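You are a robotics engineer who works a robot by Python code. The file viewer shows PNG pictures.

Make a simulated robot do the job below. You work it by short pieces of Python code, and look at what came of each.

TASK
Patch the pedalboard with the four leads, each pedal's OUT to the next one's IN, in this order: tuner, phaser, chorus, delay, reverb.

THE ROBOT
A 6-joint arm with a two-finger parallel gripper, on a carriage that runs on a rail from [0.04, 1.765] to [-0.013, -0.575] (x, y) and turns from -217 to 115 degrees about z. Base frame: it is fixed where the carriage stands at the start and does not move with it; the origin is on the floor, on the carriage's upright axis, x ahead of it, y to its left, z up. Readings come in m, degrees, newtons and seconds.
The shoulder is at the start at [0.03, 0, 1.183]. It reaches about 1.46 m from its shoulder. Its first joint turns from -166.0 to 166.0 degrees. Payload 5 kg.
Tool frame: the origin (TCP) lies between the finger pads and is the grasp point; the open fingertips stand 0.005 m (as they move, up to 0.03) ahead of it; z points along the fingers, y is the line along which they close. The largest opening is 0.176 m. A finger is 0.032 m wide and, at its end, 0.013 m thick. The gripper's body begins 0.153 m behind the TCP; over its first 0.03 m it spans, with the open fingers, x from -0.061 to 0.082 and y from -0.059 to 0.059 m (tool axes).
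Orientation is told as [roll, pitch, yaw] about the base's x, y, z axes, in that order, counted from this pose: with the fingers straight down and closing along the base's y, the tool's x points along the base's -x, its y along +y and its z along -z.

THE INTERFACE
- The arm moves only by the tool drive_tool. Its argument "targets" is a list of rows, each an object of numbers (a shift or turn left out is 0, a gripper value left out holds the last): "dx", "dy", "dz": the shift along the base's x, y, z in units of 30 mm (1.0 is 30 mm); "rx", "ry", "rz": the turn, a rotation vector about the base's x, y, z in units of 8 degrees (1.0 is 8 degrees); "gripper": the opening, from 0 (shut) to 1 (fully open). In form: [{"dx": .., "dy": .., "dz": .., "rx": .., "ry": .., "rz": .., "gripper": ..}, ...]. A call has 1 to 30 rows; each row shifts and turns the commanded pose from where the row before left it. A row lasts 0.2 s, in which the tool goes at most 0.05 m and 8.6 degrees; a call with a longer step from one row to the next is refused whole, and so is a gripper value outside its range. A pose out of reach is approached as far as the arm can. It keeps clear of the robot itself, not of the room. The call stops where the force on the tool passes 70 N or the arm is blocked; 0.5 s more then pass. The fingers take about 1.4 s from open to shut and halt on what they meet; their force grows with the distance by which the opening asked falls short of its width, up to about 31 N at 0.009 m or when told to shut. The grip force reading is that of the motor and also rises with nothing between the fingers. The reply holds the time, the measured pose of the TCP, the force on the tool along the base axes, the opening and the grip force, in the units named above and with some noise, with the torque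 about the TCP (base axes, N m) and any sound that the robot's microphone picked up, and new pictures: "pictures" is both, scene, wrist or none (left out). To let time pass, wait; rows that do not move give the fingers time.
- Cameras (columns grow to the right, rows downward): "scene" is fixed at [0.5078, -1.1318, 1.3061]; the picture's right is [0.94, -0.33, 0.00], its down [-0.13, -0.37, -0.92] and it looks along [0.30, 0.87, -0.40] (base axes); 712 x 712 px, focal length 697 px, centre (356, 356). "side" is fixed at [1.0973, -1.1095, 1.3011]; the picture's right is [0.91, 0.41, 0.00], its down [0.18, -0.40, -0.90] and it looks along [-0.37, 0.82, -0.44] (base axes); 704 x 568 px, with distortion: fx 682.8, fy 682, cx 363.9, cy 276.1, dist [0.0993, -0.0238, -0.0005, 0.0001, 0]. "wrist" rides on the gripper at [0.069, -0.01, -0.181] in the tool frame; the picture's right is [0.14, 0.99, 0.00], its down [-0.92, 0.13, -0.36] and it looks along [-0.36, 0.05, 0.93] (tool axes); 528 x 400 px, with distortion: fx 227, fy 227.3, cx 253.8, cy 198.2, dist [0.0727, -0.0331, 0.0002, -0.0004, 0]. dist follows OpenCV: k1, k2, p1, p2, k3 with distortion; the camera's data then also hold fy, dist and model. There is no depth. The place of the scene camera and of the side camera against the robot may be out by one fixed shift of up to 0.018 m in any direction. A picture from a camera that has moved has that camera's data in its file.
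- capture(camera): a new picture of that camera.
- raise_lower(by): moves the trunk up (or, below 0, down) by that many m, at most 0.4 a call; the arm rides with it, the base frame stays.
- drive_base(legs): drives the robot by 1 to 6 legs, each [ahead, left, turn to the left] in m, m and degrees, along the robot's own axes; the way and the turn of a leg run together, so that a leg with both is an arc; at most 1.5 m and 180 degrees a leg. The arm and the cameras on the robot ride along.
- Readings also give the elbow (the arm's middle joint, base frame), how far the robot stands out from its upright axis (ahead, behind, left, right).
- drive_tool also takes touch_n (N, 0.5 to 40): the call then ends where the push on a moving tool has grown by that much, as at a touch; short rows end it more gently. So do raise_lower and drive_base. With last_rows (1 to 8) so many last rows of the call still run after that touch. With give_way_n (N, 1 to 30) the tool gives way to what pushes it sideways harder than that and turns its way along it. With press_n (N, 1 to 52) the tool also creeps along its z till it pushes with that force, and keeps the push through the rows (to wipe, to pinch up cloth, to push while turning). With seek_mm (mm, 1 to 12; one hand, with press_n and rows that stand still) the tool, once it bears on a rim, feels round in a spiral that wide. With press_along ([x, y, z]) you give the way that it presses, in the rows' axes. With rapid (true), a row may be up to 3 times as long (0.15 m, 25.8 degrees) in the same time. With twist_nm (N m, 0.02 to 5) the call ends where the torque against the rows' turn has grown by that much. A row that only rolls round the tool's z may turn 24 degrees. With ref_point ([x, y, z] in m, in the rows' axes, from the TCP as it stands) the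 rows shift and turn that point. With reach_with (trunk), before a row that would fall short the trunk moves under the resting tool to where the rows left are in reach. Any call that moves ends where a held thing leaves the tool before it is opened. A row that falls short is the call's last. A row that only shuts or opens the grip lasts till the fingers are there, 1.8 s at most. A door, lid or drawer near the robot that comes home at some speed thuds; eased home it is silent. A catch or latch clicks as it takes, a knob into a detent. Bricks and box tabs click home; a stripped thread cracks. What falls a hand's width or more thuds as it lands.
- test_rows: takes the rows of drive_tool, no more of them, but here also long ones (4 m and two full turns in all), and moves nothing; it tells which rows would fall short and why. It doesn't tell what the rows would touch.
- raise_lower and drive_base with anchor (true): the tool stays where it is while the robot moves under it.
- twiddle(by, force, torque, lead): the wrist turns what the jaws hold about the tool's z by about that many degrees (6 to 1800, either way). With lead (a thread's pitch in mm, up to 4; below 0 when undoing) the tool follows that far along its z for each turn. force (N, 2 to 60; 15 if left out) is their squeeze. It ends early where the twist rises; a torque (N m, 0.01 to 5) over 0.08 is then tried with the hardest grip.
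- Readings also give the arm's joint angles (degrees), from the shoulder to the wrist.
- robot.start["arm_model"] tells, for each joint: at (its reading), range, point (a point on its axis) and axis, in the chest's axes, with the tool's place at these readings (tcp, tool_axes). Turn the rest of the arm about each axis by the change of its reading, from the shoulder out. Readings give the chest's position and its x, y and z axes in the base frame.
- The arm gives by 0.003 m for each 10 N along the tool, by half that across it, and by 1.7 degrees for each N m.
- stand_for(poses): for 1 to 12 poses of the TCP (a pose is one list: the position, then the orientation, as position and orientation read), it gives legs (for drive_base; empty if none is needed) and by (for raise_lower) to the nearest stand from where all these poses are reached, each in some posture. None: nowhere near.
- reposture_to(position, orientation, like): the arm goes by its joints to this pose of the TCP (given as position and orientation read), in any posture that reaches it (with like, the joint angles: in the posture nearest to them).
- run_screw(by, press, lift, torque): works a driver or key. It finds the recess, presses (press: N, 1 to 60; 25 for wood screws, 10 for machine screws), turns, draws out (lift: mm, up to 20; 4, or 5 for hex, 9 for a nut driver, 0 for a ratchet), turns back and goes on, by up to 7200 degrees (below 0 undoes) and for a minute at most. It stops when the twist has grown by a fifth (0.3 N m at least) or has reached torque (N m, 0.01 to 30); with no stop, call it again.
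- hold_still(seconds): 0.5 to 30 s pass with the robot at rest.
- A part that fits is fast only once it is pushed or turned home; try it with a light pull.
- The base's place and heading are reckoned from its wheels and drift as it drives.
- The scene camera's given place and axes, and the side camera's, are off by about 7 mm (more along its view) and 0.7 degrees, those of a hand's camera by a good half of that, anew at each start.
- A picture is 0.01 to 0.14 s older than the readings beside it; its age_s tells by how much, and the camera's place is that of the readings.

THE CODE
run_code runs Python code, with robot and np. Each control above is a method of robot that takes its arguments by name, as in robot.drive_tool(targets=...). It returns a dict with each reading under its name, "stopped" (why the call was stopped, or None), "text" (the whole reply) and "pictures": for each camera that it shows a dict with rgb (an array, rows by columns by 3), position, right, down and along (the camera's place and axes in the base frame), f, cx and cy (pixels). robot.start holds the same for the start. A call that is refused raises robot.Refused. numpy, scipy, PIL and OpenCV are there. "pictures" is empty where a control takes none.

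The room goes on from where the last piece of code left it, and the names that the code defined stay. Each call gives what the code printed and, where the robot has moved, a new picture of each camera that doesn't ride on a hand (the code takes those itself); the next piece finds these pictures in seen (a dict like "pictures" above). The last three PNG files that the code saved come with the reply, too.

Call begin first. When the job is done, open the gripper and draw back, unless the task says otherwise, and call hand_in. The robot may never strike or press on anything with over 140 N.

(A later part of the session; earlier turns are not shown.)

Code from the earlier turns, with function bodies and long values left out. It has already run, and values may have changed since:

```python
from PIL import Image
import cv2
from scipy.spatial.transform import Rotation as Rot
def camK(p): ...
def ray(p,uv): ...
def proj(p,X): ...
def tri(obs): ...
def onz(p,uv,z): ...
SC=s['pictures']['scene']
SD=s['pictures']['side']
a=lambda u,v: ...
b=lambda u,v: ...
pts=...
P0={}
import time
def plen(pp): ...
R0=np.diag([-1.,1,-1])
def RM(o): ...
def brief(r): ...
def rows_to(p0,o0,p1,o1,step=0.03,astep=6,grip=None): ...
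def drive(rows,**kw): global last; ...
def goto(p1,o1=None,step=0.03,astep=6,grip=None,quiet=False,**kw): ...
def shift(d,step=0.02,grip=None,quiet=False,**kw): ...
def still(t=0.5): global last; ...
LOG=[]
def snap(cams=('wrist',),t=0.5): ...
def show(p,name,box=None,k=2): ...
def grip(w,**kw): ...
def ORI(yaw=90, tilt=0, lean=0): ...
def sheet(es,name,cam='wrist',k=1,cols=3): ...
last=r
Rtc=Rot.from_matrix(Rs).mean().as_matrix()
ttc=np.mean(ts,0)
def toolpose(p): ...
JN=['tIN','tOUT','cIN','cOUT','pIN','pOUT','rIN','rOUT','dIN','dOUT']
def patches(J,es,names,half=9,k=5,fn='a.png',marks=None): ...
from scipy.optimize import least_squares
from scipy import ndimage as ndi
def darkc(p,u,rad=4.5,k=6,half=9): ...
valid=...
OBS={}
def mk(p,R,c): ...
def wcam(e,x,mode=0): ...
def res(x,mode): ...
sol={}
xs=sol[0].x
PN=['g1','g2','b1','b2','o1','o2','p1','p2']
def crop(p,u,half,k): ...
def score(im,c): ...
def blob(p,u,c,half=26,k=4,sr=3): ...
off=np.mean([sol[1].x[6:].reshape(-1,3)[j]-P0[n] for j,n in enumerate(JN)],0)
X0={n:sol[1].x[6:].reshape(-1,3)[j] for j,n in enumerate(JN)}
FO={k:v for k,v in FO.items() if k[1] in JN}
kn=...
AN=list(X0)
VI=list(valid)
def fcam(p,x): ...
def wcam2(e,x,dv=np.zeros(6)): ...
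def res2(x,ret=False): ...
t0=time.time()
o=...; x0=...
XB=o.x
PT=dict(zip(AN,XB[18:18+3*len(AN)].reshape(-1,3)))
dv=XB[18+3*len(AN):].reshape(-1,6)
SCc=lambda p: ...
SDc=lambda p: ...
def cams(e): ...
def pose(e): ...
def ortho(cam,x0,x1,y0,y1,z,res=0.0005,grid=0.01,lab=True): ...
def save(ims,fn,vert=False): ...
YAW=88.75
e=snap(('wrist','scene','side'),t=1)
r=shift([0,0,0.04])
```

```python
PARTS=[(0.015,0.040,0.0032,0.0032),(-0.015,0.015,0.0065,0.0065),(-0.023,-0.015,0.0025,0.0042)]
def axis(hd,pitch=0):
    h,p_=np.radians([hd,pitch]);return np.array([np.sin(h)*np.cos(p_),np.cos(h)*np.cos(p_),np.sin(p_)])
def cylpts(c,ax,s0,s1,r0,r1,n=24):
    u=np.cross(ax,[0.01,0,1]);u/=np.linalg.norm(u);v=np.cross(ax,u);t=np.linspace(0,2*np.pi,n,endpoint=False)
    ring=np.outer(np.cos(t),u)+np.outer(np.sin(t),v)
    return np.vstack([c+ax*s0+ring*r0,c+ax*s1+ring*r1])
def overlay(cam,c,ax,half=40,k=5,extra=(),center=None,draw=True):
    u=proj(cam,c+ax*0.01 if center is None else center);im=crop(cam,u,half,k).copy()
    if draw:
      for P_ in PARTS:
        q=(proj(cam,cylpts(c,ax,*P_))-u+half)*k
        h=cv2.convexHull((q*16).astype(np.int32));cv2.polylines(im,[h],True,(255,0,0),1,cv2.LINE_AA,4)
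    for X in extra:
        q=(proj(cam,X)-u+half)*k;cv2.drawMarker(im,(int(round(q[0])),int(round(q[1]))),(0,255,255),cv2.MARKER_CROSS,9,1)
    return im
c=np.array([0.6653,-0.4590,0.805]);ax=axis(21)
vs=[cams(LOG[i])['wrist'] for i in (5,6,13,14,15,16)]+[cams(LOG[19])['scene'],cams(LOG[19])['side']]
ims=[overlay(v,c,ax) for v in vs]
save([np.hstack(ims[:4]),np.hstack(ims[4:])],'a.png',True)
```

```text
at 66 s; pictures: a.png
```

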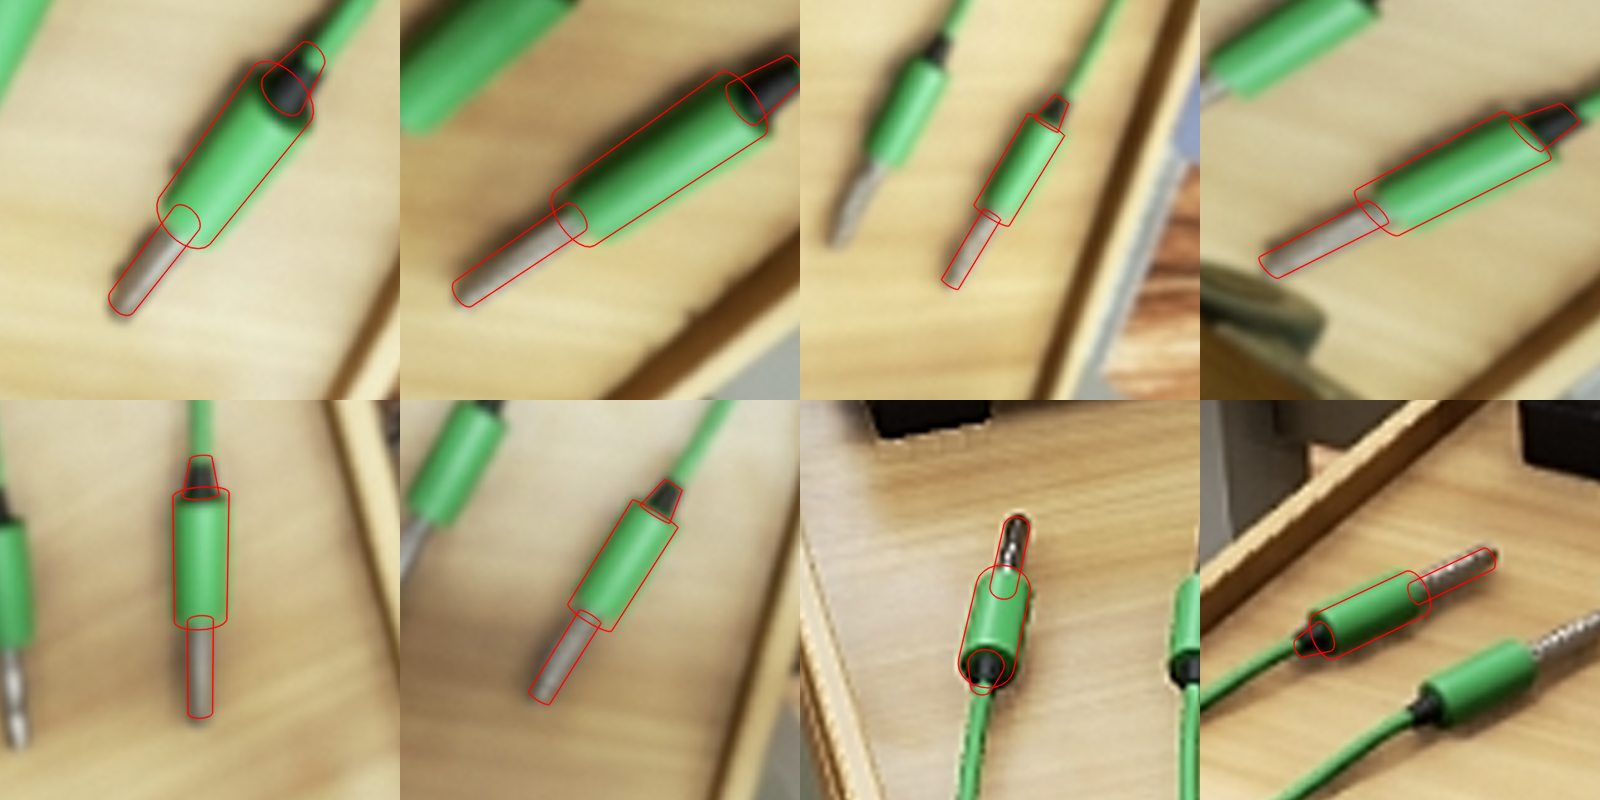

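```python
PARTS=[(0.015,0.041,0.0032,0.0032),(-0.015,0.015,0.0065,0.0065),(-0.022,-0.015,0.0025,0.0042)]
ZP=0.8062;ZG=0.830;BACK=0.008
def tcp_for(c,hd,z): 
    P=np.array([c[0],c[1],0])-axis(hd)*BACK;P[2]=z;return P
def fine(P,o,n=2,tol=0.0006):
    for i in range(n):
        r=still(0.5);w=robot.capture(camera='wrist')['pictures']['wrist'];p_,T=toolpose(w);p_=(p_+r['position'])/2
        oo=Rot.from_matrix(T@R0).as_euler('xyz',degrees=True)
        da=np.degrees(np.linalg.norm(Rot.from_matrix(RM(o)@T.T).as_rotvec()))
        if np.linalg.norm(P-p_)<tol and da<0.25:break
        drive(rows_to(p_,oo,P,o))
def fingerbox(P,T,w,tip=0.029):
    out=[]
    for sgn in(-1,1):
        out.append(np.array([P+T@[x,sgn*y,tip] for x,y in((-.016,w/2),(.016,w/2),(.016,w/2+.013),(-.016,w/2+.013))]))
    return out
def topview(e,box,z=ZP,res=0.0005,plan=None,which=('wrist','scene','side'),grid=0.01):
    ims=[]
    for n,cam in cams(e).items():
        if n not in which: continue
        im=ortho(cam,*box,z,res,grid)
        if plan:
            for q in fingerbox(*plan):
                cv2.polylines(im,[np.c_[(q[:,0]-box[0])/res,(box[3]-q[:,1])/res].round().astype(np.int32)],True,(0,0,255),1)
        ims.append(im)
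    return ims
c=np.array([0.6655,-0.4588,ZP]);hd=21
goto([0.70,-0.5,0.89],ORI(80),quiet=True)
P=tcp_for(c,hd,0.865);goto(P,ORI(90-hd),grip=0.024/0.176);fine(P,ORI(90-hd))
e=snap(('wrist','scene','side'))
save(topview(e,(0.60,0.74,-0.54,-0.40),res=0.0003,plan=(P,RM(ORI(90-hd)),0.024)),'a.png')
```

```text
pos [ 0.6651 -0.4644  0.8635] ori [-0.2, -0.2, 68.8] F [-0.2, 0.0, 0.6] T [0.02, 0.02, 0.01] w 0.0235 gf 0.1 stop None
snap 22 [ 0.6619 -0.4667  0.8652] [ 0.1  0.1 69.1] 0.0235 [0.2, 0.3, 0.0]
at 71 s; pictures: scene, side, a.png
```

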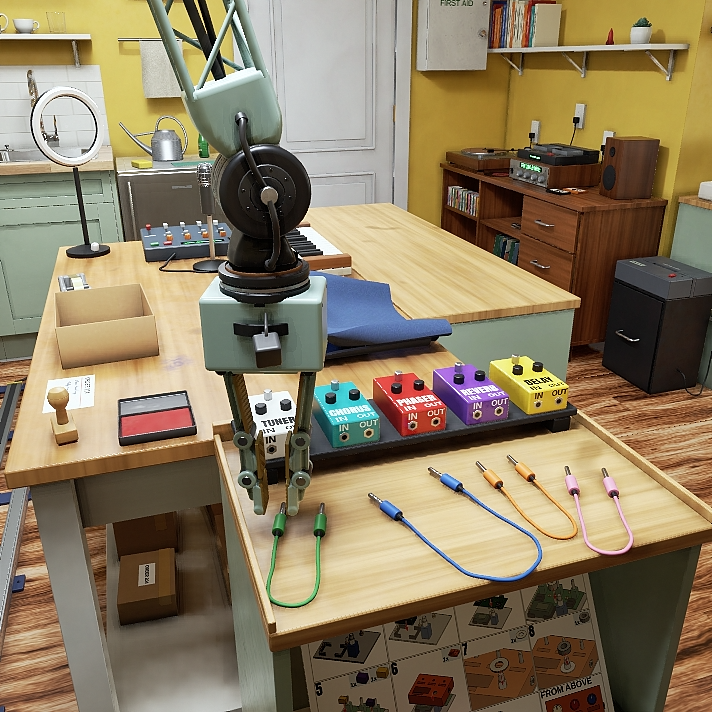

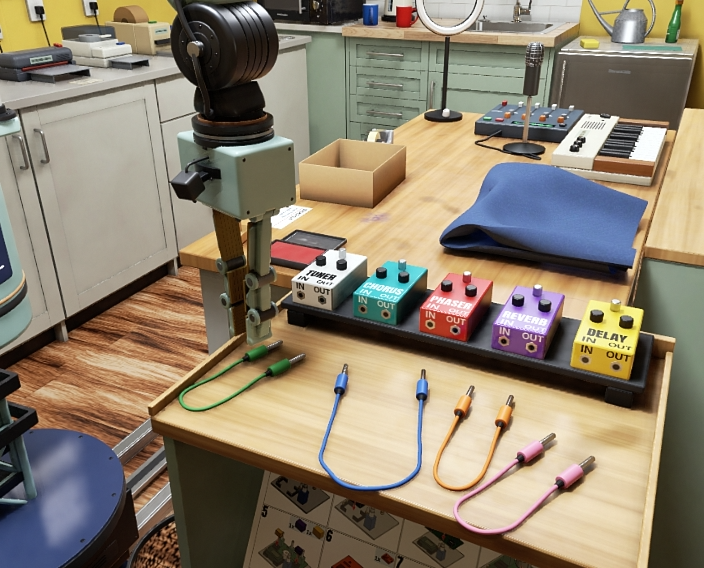

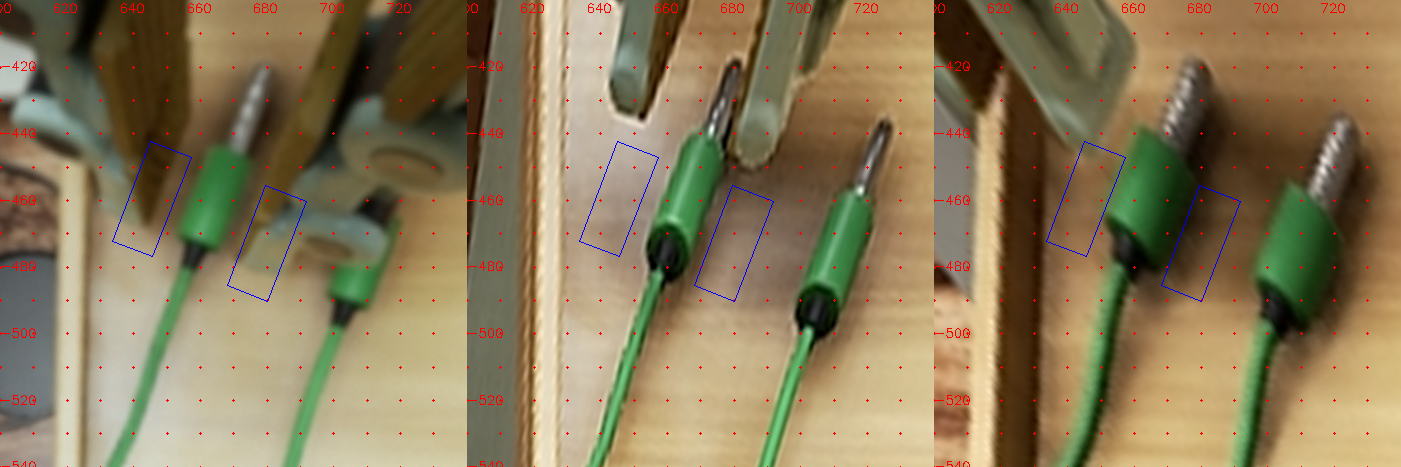

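```python
P=tcp_for(c,hd,ZG);r=goto(P,ORI(90-hd),step=0.004,touch_n=5);fine(P,ORI(90-hd),n=1)
e=snap(('wrist',));print(pose(e)[0]-P)
grip(0.0)
eg=snap(('wrist','scene','side'));Pg,Tg=pose(eg);print(Pg-P)
shift([0,0,0.046],step=0.008)
e=snap(('wrist','scene','side'))
def handview(e,ct,fn='a.png',extra=(),half=40,k=6,pitch=0,yaw=0):
    P,T=pose(e);ax=T@Rot.from_euler('zy',[yaw,pitch],degrees=True).apply([-1.,0,0])
    save([overlay(v,P+T@ct,ax,half=half,k=k,extra=extra) for v in cams(e).values()],fn)
CT=np.array([-BACK,0,Pg[2]-ZP]);print(CT)
handview(eg,CT,'a.png');handview(e,CT,'b.png')
```

```text
pos [ 0.6631 -0.4679  0.8297] ori [0.2, 0.1, 69.1] F [-0.2, -0.4, -0.5] T [0.03, -0.02, -0.02] w 0.0235 gf 0.1 stop None
snap 23 [ 0.6633 -0.4651  0.8302] [ 0.1  0.1 69.1] 0.0235 [0.4, 0.1, 0.3]
[0.0007 0.0009 0.0002]
pos [ 0.6633 -0.4651  0.8301] ori [0.1, 0.1, 69.1] F [0.3, -0.4, 0.4] T [-0.03, 0.04, 0.03] w 0.0142 gf 30.3 stop None
snap 24 [ 0.6633 -0.4651  0.8301] [ 0.1  0.1 69.1] 0.0142 [-0.2, -0.5, 0.1]
[0.0007 0.0009 0.0001]
pos [ 0.6625 -0.4668  0.8769] ori [0.1, 0.2, 69.1] F [0.8, 0.2, -0.9] T [-0.04, 0.04, -0.01] w 0.0142 gf 31.1 stop None
snap 25 [ 0.6623 -0.467   0.877 ] [ 0.1  0.1 69.1] 0.0142 [-0.8, -0.2, -1.0]
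[-0.008   0.      0.0239]
at 78 s; pictures: scene, side, a.png, b.png
```

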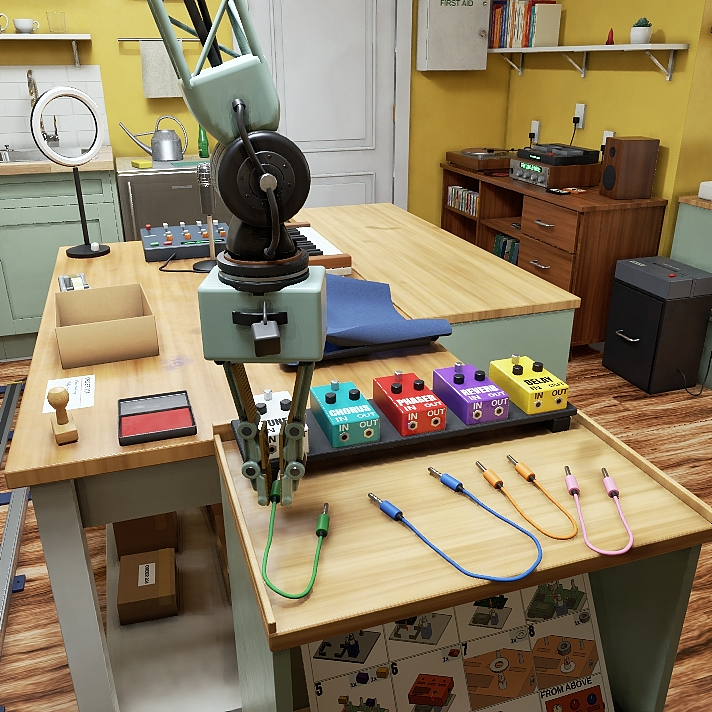

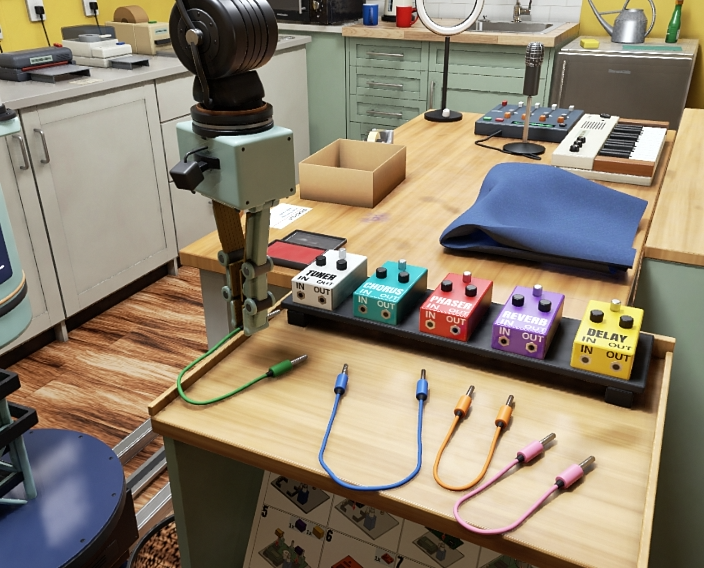

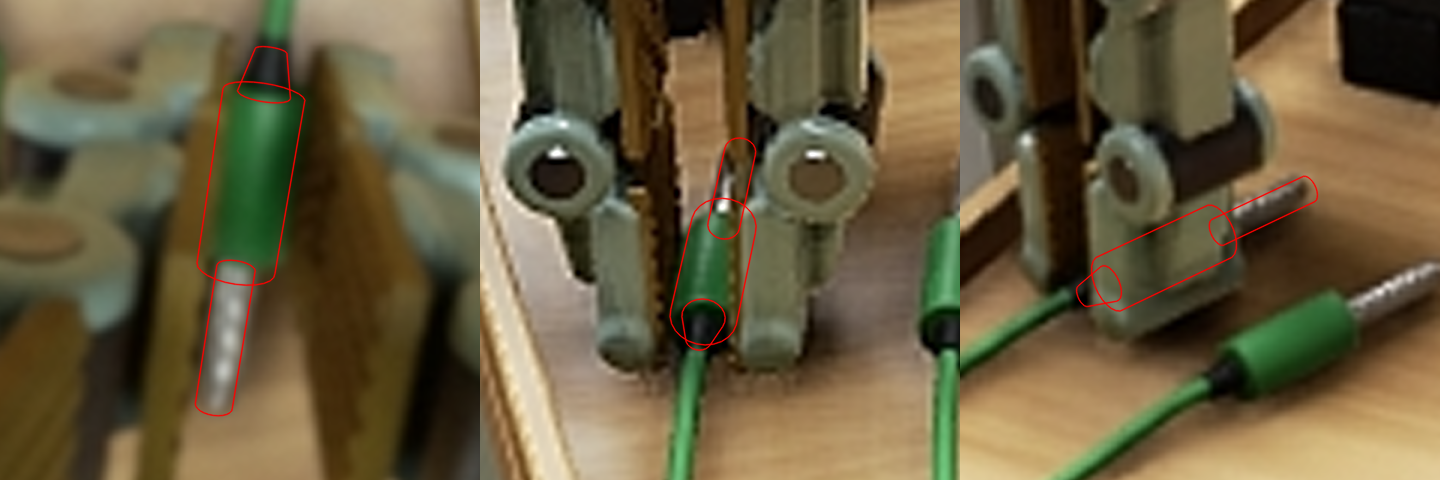

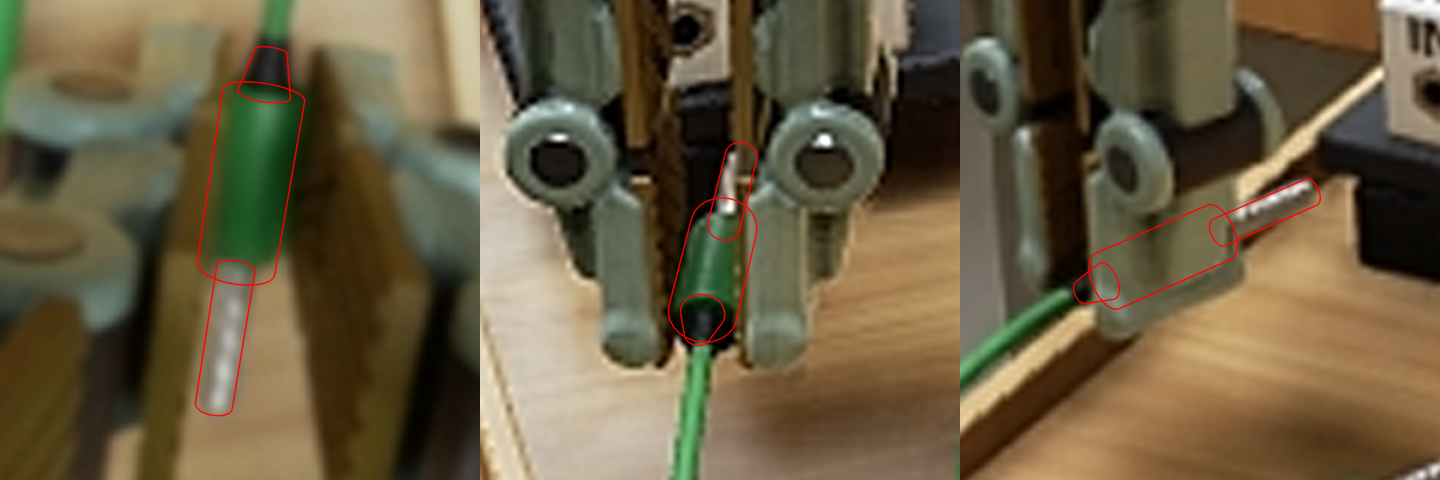

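```python
PARTS=[(0.015,0.041,0.0032,0.0032),(-0.015,0.015,0.0072,0.0072),(-0.022,-0.015,0.0025,0.0042)]
CT=np.array([-0.0068,0.0003,0.0245])
AX=axis(90-YAW);OI=ORI(YAW);TI=RM(OI)
def pre(j,gap,ct):
    return PT[j]-AX*(gap+0.041)-TI@ct
P=pre('tOUT',0.02,CT);print(P)
goto(P,OI,step=0.01,astep=3)
P=pre('tOUT',0.006,CT);goto(P,OI,step=0.005);fine(P,OI)
e=snap(('wrist','scene','side'));print(pose(e)[0]-P)
def jackview(e,ct,j,fn='a.png',half=24,k=10,pitch=0,yaw=0):
    P,T=pose(e);ax=T@Rot.from_euler('zy',[yaw,pitch],degrees=True).apply([-1.,0,0])
    cc=P+T@ct;tip=cc+ax*0.041
    d=tip-PT[j];print('tip-jack: lateral %.1f along %.1f up %.1f'%(1000*d@np.cross(AX,[0,0,1]),1000*d@AX,1000*d[2]))
    save([np.hstack([overlay(v,cc,ax,half=half,k=k,extra=[PT[j]],center=tip-ax*0.004,draw=dr) for v in cams(e).values()]) for dr in (True,False)],fn,True)
jackview(e,CT,'tOUT')
```

```text
[ 0.7137 -0.433   0.8763]
pos [ 0.7144 -0.4324  0.8752] ori [0.2, -0.3, 88.3] F [0.3, -0.1, 0.8] T [-0.05, 0.04, 0.0] w 0.0136 gf 31.0 stop None
pos [ 0.7136 -0.4176  0.8751] ori [-0.1, -0.3, 88.8] F [-0.7, -0.1, -0.8] T [-0.05, -0.03, 0.03] w 0.0136 gf 30.7 stop None
snap 26 [ 0.7145 -0.4189  0.8767] [-0.4  0.2 89.2] 0.0136 [-0.9, 0.4, -0.5]
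[0.0002 0.0001 0.0001]
tip-jack: lateral -0.2 along -5.9 up -0.0
at 83 s; pictures: scene, side, a.png
```

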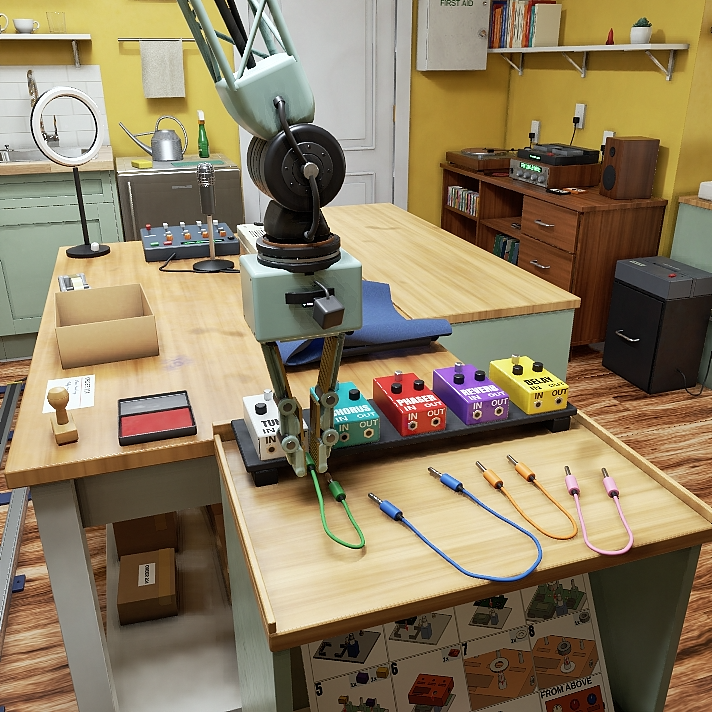

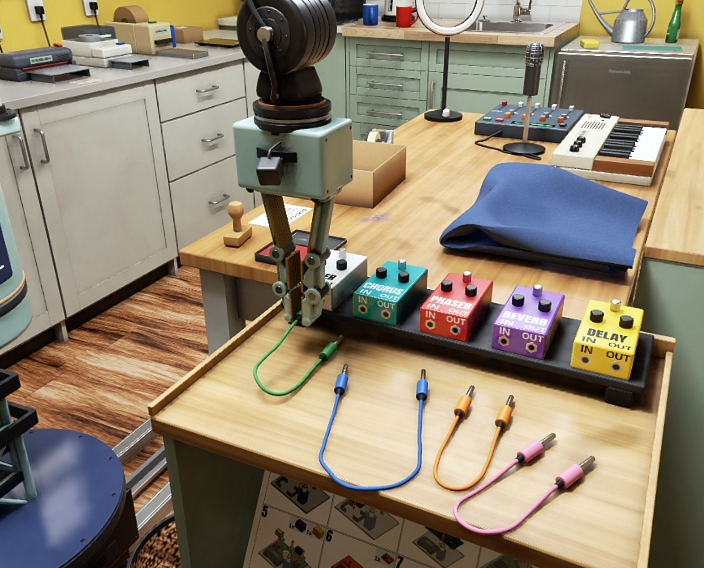

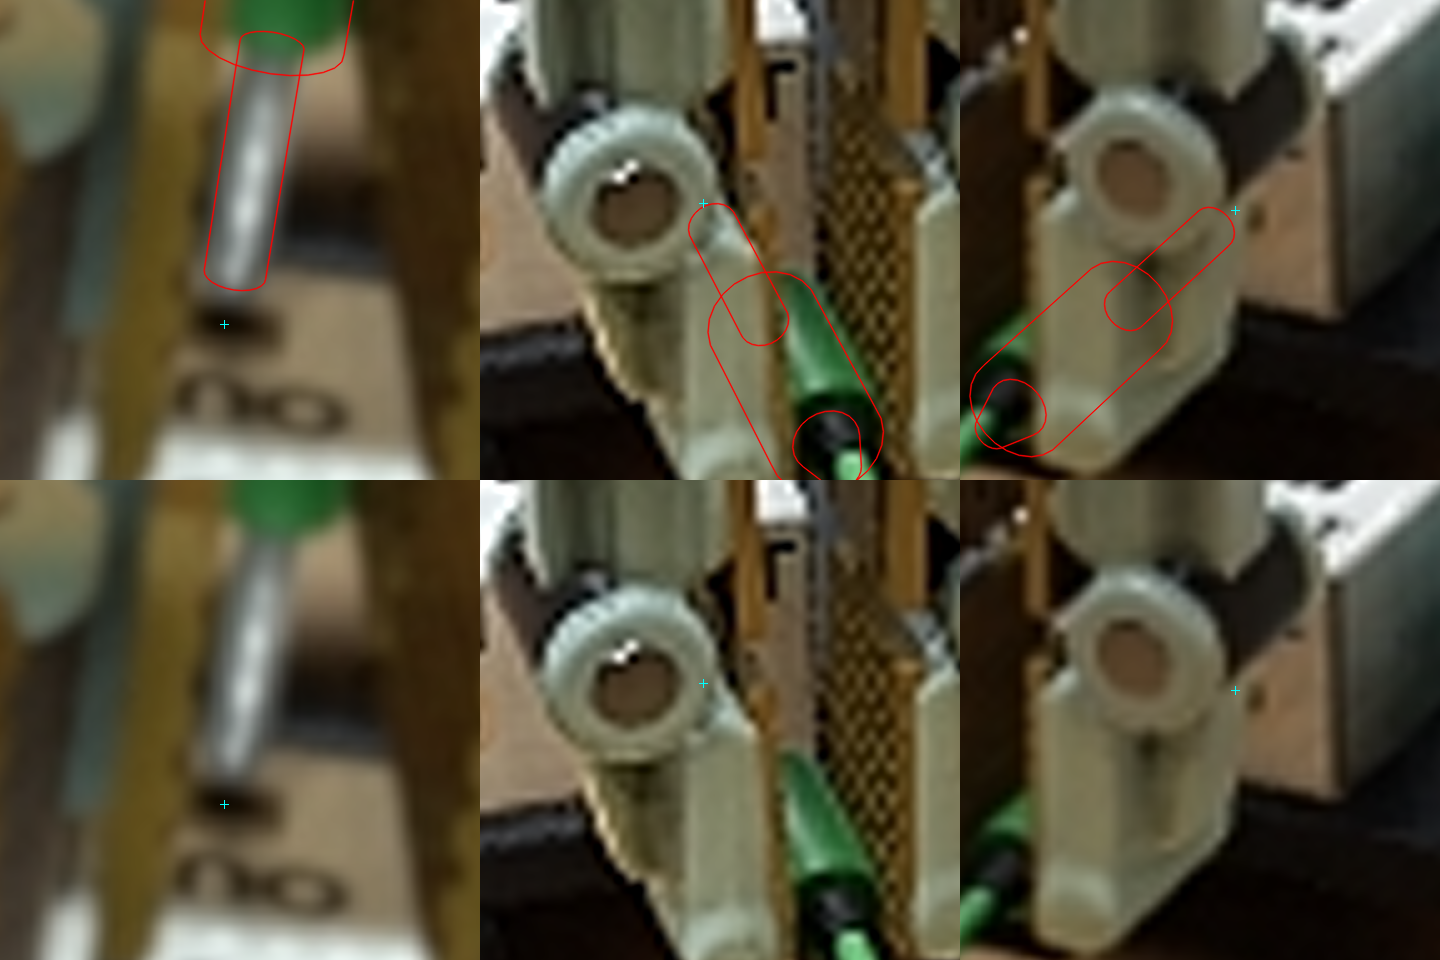

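```python
def depth(e,ct,j):
    P,T=pose(e);d=P+T@(ct+[-0.041,0,0])-PT[j];return np.round([1000*d@np.cross(AX,[0,0,1]),1000*d@AX,1000*d[2]],1)
r=shift(AX*0.016,step=0.001,touch_n=4)
e=snap(('wrist','scene','side'),t=1);print(depth(e,CT,'tOUT'),last['text'])
jackview(e,CT,'tOUT')
```

```text
pos [ 0.7149 -0.4133  0.8747] ori [-0.4, 0.3, 89.2] F [0.7, -0.2, -1.5] T [-0.05, -0.03, -0.01] w 0.0136 gf 30.4 stop stopped in row 11: the force on the tool changed by as much as was asked; the commanded pose now lies on the row's line, as far along as the tool got
snap 27 [ 0.7141 -0.4128  0.8754] [-0.4  0.3 89.1] 0.0136 [1.6, -1.6, -2.0]
[-1.1  0.2 -1.1] t: 87.0
position: [0.7141, -0.4128, 0.8754]
orientation: [-0.4, 0.3, 89.1]
contact_force: [1.6, -1.6, -2.0]
mean force: [0.68, -1.48, -1.74]
torque: [-0.13, -0.02, -0.02]
gripper_width: 0.0136
gripper_force: 30.8
joint angles: [-1.5, 42.8, 0.0, 115.4, -1.0, 21.4, -86.4]
elbow: [0.4944, -0.4145, 1.6311]
trunk travel left (down, up): [-0.15, 0.2]
robot x, y, heading: [-0.0092, -0.4308, 0.4]
stands out: [0.782, 0.247, 2.43, 0.376]
chest position: [-0.0089, -0.4325, 1.1824]
chest axes: [[1.0, 0.0049, -0.0001], [-0.0049, 1.0, 0.0001], [0.0001, -0.0001, 1.0]]
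tip-jack: lateral -1.1 along 0.2 up -1.1
at 87 s; pictures: scene, side, a.png
```

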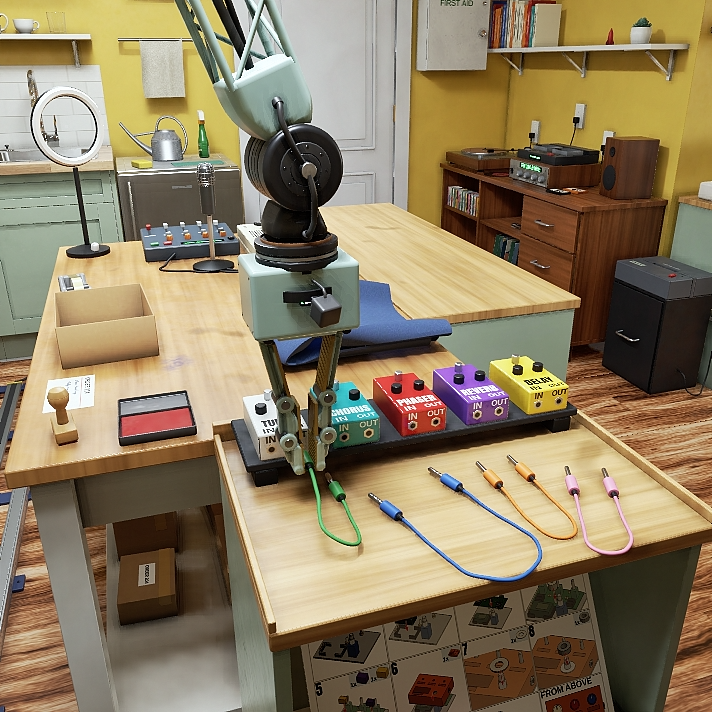

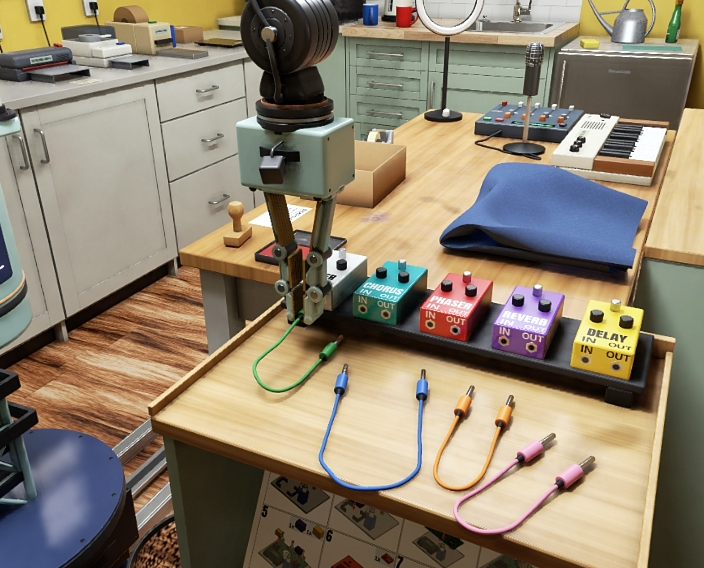

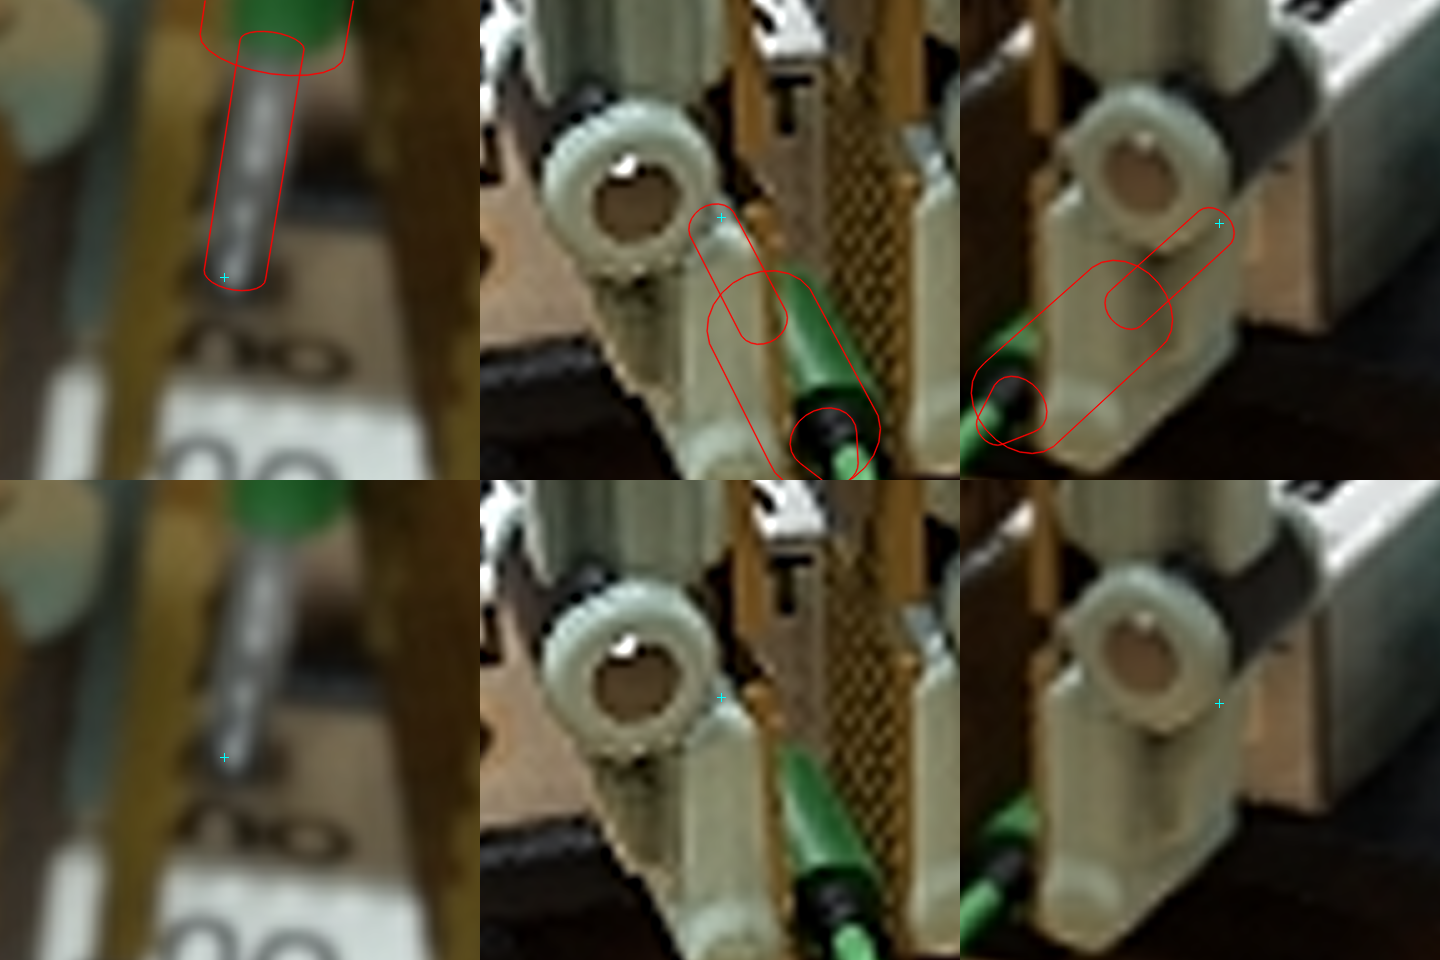

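```python
def mf(r):
    for k in r:
        if 'mean' in k: return np.array(r[k])
    return np.array(r['contact_force'])
shift(-AX*0.002,step=0.002)
shift([0.0003,0,-0.001])
e=snap(('wrist',),t=1);print(depth(e,CT,'tOUT'),mf(last))
r=shift(AX*0.012,step=0.001,touch_n=4)
e=snap(('wrist','scene','side'),t=1);print(depth(e,CT,'tOUT'),mf(last),last['torque'])
jackview(e,CT,'tOUT')
```

```text
pos [ 0.7132 -0.4151  0.8775] ori [-0.4, 0.1, 89.2] F [-0.5, -0.1, 0.3] T [0.02, -0.01, -0.02] w 0.0136 gf 30.4 stop None
pos [ 0.7129 -0.415   0.8765] ori [-0.4, 0.2, 89.2] F [0.3, 0.5, -0.3] T [-0.02, -0.04, 0.0] w 0.0136 gf 30.9 stop None
snap 28 [ 0.713  -0.415   0.8763] [-0.4  0.2 89.2] 0.0136 [0.1, 0.4, -1.5]
[-0.6 -2.2 -0.5] [-0.23 -0.22 -0.31]
pos [ 0.7141 -0.4085  0.875 ] ori [-0.4, 0.5, 89.3] F [0.2, 0.6, -0.1] T [-0.01, 0.0, 0.0] w 0.0136 gf 30.8 stop stopped in row 8: the force on the tool changed by as much as was asked; the commanded pose now lies on the row's line, as far along as the tool got
snap 29 [ 0.7141 -0.4086  0.8752] [-0.4  0.6 89.3] 0.0136 [0.9, 0.8, -2.9]
[-0.7  2.7 -1.4] [-0.01  0.21 -2.13] [-0.04, -0.01, 0.01]
tip-jack: lateral -0.7 along 2.7 up -1.4
at 92 s; pictures: scene, side, a.png
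```

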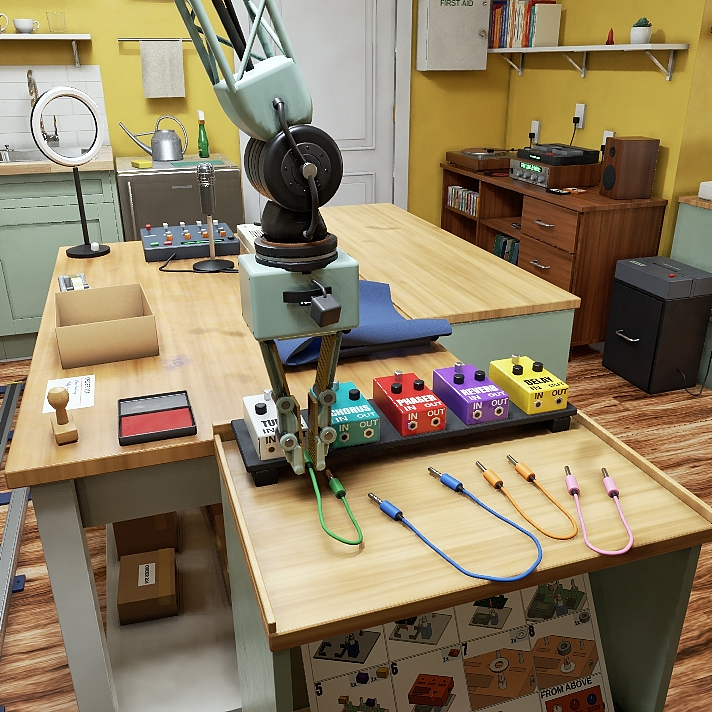

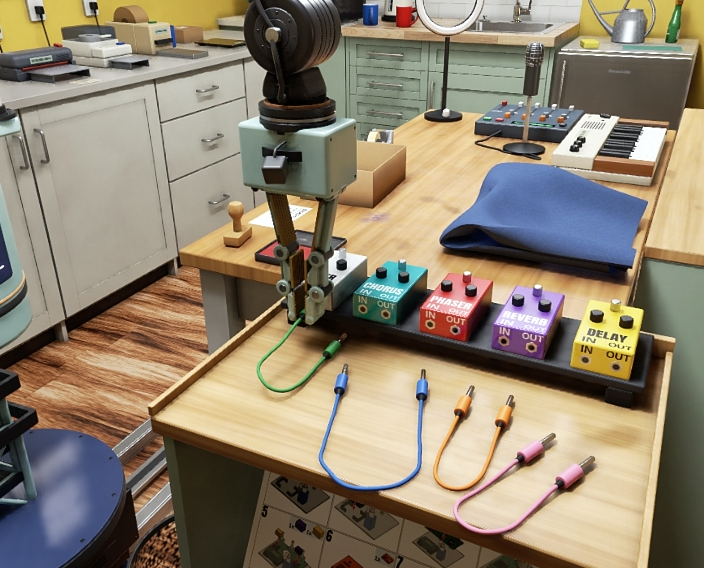

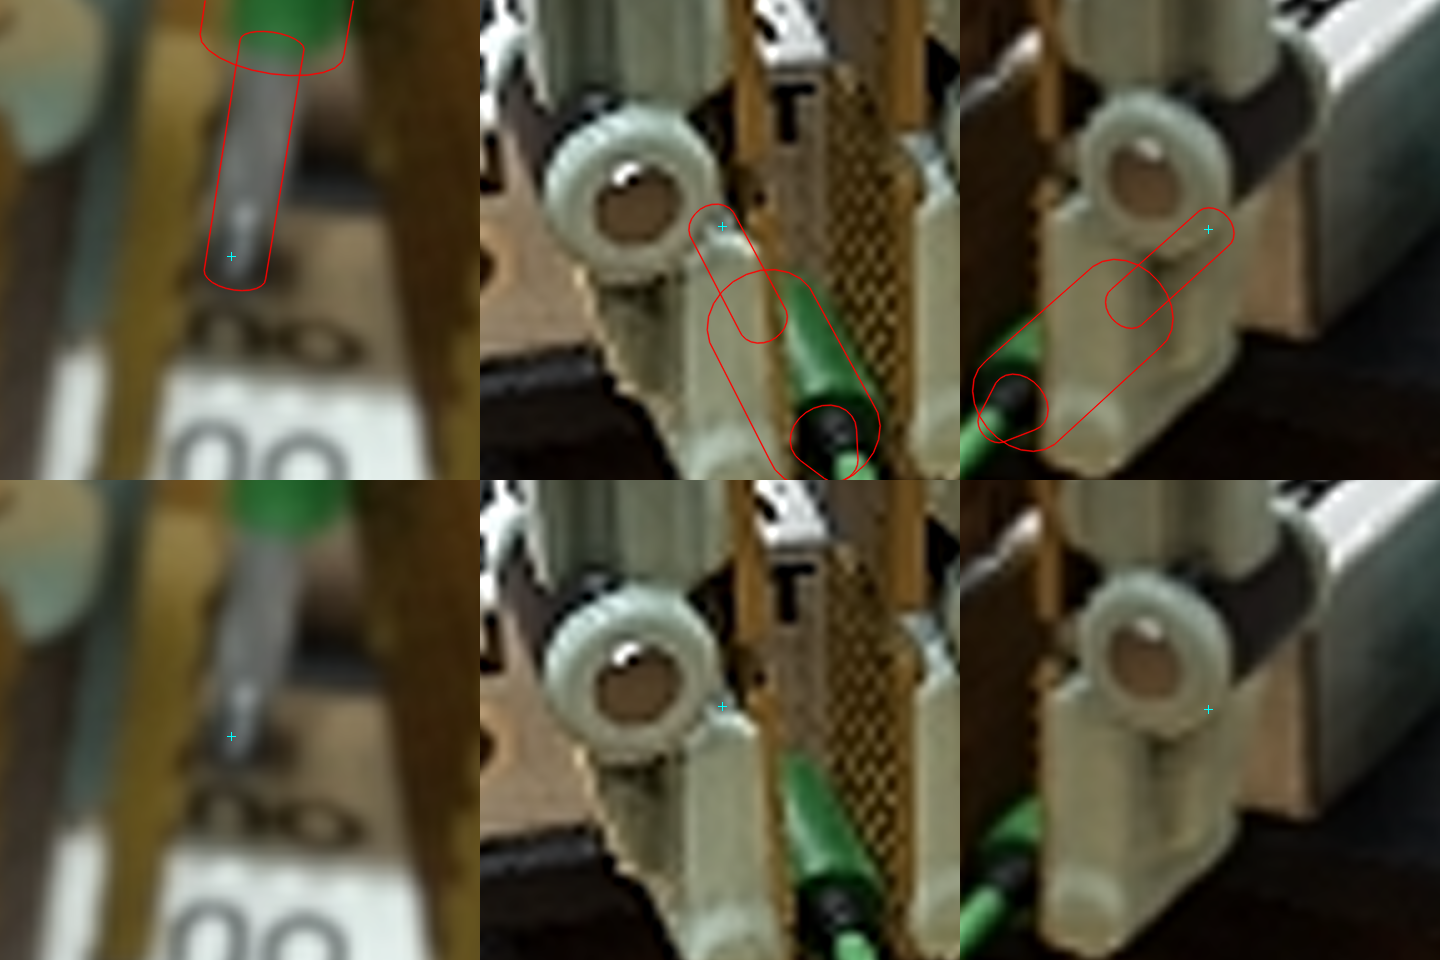

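```python
LAT=np.cross(AX,[0,0,1])
def sound(r):
    return [l for l in r['text'].split('\n') if 'sound' in l.lower() or 'click' in l.lower() or 'heard' in l.lower()]
def advance(ct,j,d,tn,step=0.001):
    F=mf(last);corr=LAT*(F@LAT)*0.00015+np.array([0,0,(F[2]+0.3)*0.0003])
    corr=np.clip(corr,-0.0012,0.0012)
    if np.linalg.norm(corr)>0.0002: shift(corr,quiet=True)
    r=shift(AX*d,step=step,touch_n=tn,quiet=True);st=r['stopped'];so=sound(r);Fe=r['contact_force']
    still(0.8);e={'pos':np.array(last['position']),'wrist':robot.capture(camera='wrist')['pictures']['wrist']}
    dd=depth(e,ct,j);print('depth',dd,'Fend',Fe,'F',mf(last),'T',last['torque'],'w',last['gripper_width'],(st or '')[:20],so,sound(last))
    return dd,st,so
for i in range(4):
    dd,st,so=advance(CT,'tOUT',0.004,6)
    if st:break
e=snap(('wrist','scene','side'));jackview(e,CT,'tOUT')
```

```text
depth [-0.5  6.7 -2. ] Fend [-1.2, -0.9, -3.6] F [-0.8  -0.3  -3.38] T [-0.19, -0.02, 0.01] w 0.0136  [] []
depth [ 0.  11.2 -1.3] Fend [1.5, -3.5, 3.3] F [ 0.44 -3.14  2.31] T [0.05, -0.03, -0.03] w 0.0136  [] []
depth [ 0.6 15.2 -1.4] Fend [1.3, -3.3, 0.2] F [ 0.87 -2.56 -0.37] T [-0.05, -0.02, -0.05] w 0.0136  [] []
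depth [-0.  17.9 -3.2] Fend [0.8, -5.9, 0.1] F [ 0.81 -6.14  0.33] T [-0.12, -0.05, -0.07] w 0.0136  [] []
snap 30 [ 0.7151 -0.3954  0.8741] [-0.6  0.6 89.1] 0.0136 [0.8, -5.4, 0.6]
tip-jack: lateral -0.0 along 17.9 up -3.2
at 102 s; pictures: scene, side, a.png
```

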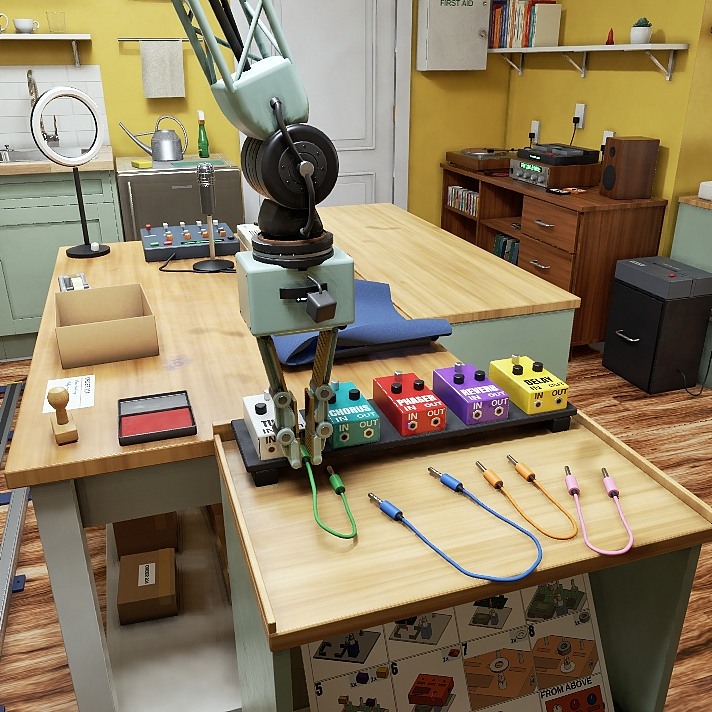

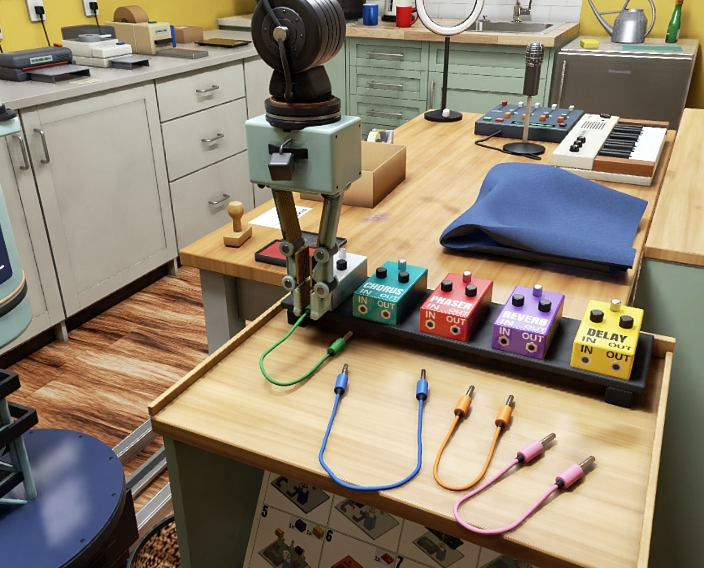

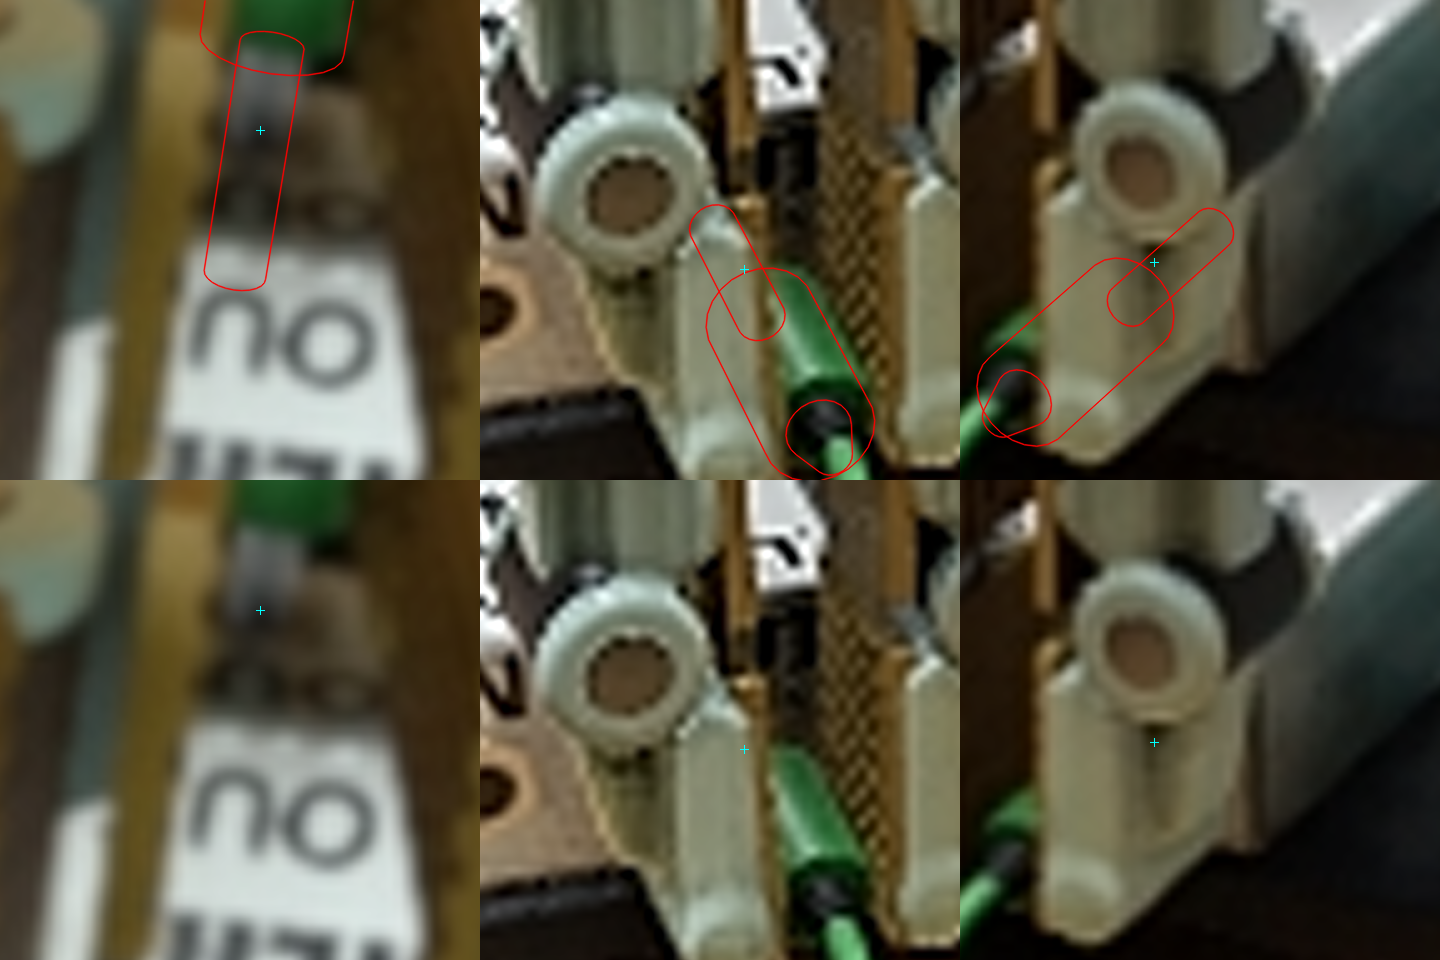

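```python
for i in range(6):
    dd,st,so=advance(CT,'tOUT',0.0025,10,step=0.0007)
    if st or mf(last)@AX<-18 or dd[1]>27:break
print(last['text'])
e=snap(('wrist','scene','side'));jackview(e,CT,'tOUT')
```

```text
depth [-0.9 18.1 -2.1] Fend [1.8, -9.7, -2.9] F [ 1.16 -9.31 -2.79] T [-0.3, -0.05, -0.07] w 0.0136  [] []
depth [ 0.1 22.  -2. ] Fend [1.3, -8.6, -0.1] F [ 0.55 -9.    0.01] T [-0.22, -0.03, -0.09] w 0.0136  [] []
depth [-0.1 22.9 -2.5] Fend [1.0, -9.5, -2.1] F [ 1.5  -8.93 -2.47] T [-0.26, -0.03, -0.06] w 0.0136  [] []
depth [ 0.3 26.4 -2.4] Fend [0.2, -10.5, 0.2] F [ 0.35 -9.    0.41] T [-0.18, -0.03, -0.04] w 0.0136  [] []
depth [-0.6 28.2 -3. ] Fend [0.3, -8.9, 0.7] F [-0.42 -9.02  0.25] T [-0.15, 0.03, 0.06] w 0.0136  ['heard: snap'] []
t: 113.4
position: [0.7143, -0.3847, 0.8737]
orientation: [0.0, 0.4, 89.2]
contact_force: [0.5, -10.2, 0.2]
mean force: [-0.42, -9.02, 0.25]
torque: [-0.15, 0.03, 0.06]
gripper_width: 0.0136
gripper_force: 30.5
joint angles: [-3.9, 43.1, 0.0, 114.7, -1.3, 22.2, -83.7]
elbow: [0.4978, -0.3947, 1.6255]
trunk travel left (down, up): [-0.15, 0.2]
robot x, y, heading: [-0.0092, -0.4308, 0.4]
stands out: [0.784, 0.247, 2.43, 0.376]
chest position: [-0.0091, -0.4328, 1.1824]
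chest axes: [[1.0, 0.0049, 0.0], [-0.0049, 1.0, 0.0003], [0.0, -0.0003, 1.0]]
snap 31 [ 0.7143 -0.3847  0.8737] [ 0.   0.4 89.1] 0.0136 [-0.4, -9.0, 0.4]
tip-jack: lateral -0.6 along 28.2 up -3.0
at 114 s; pictures: scene, side, a.png
```

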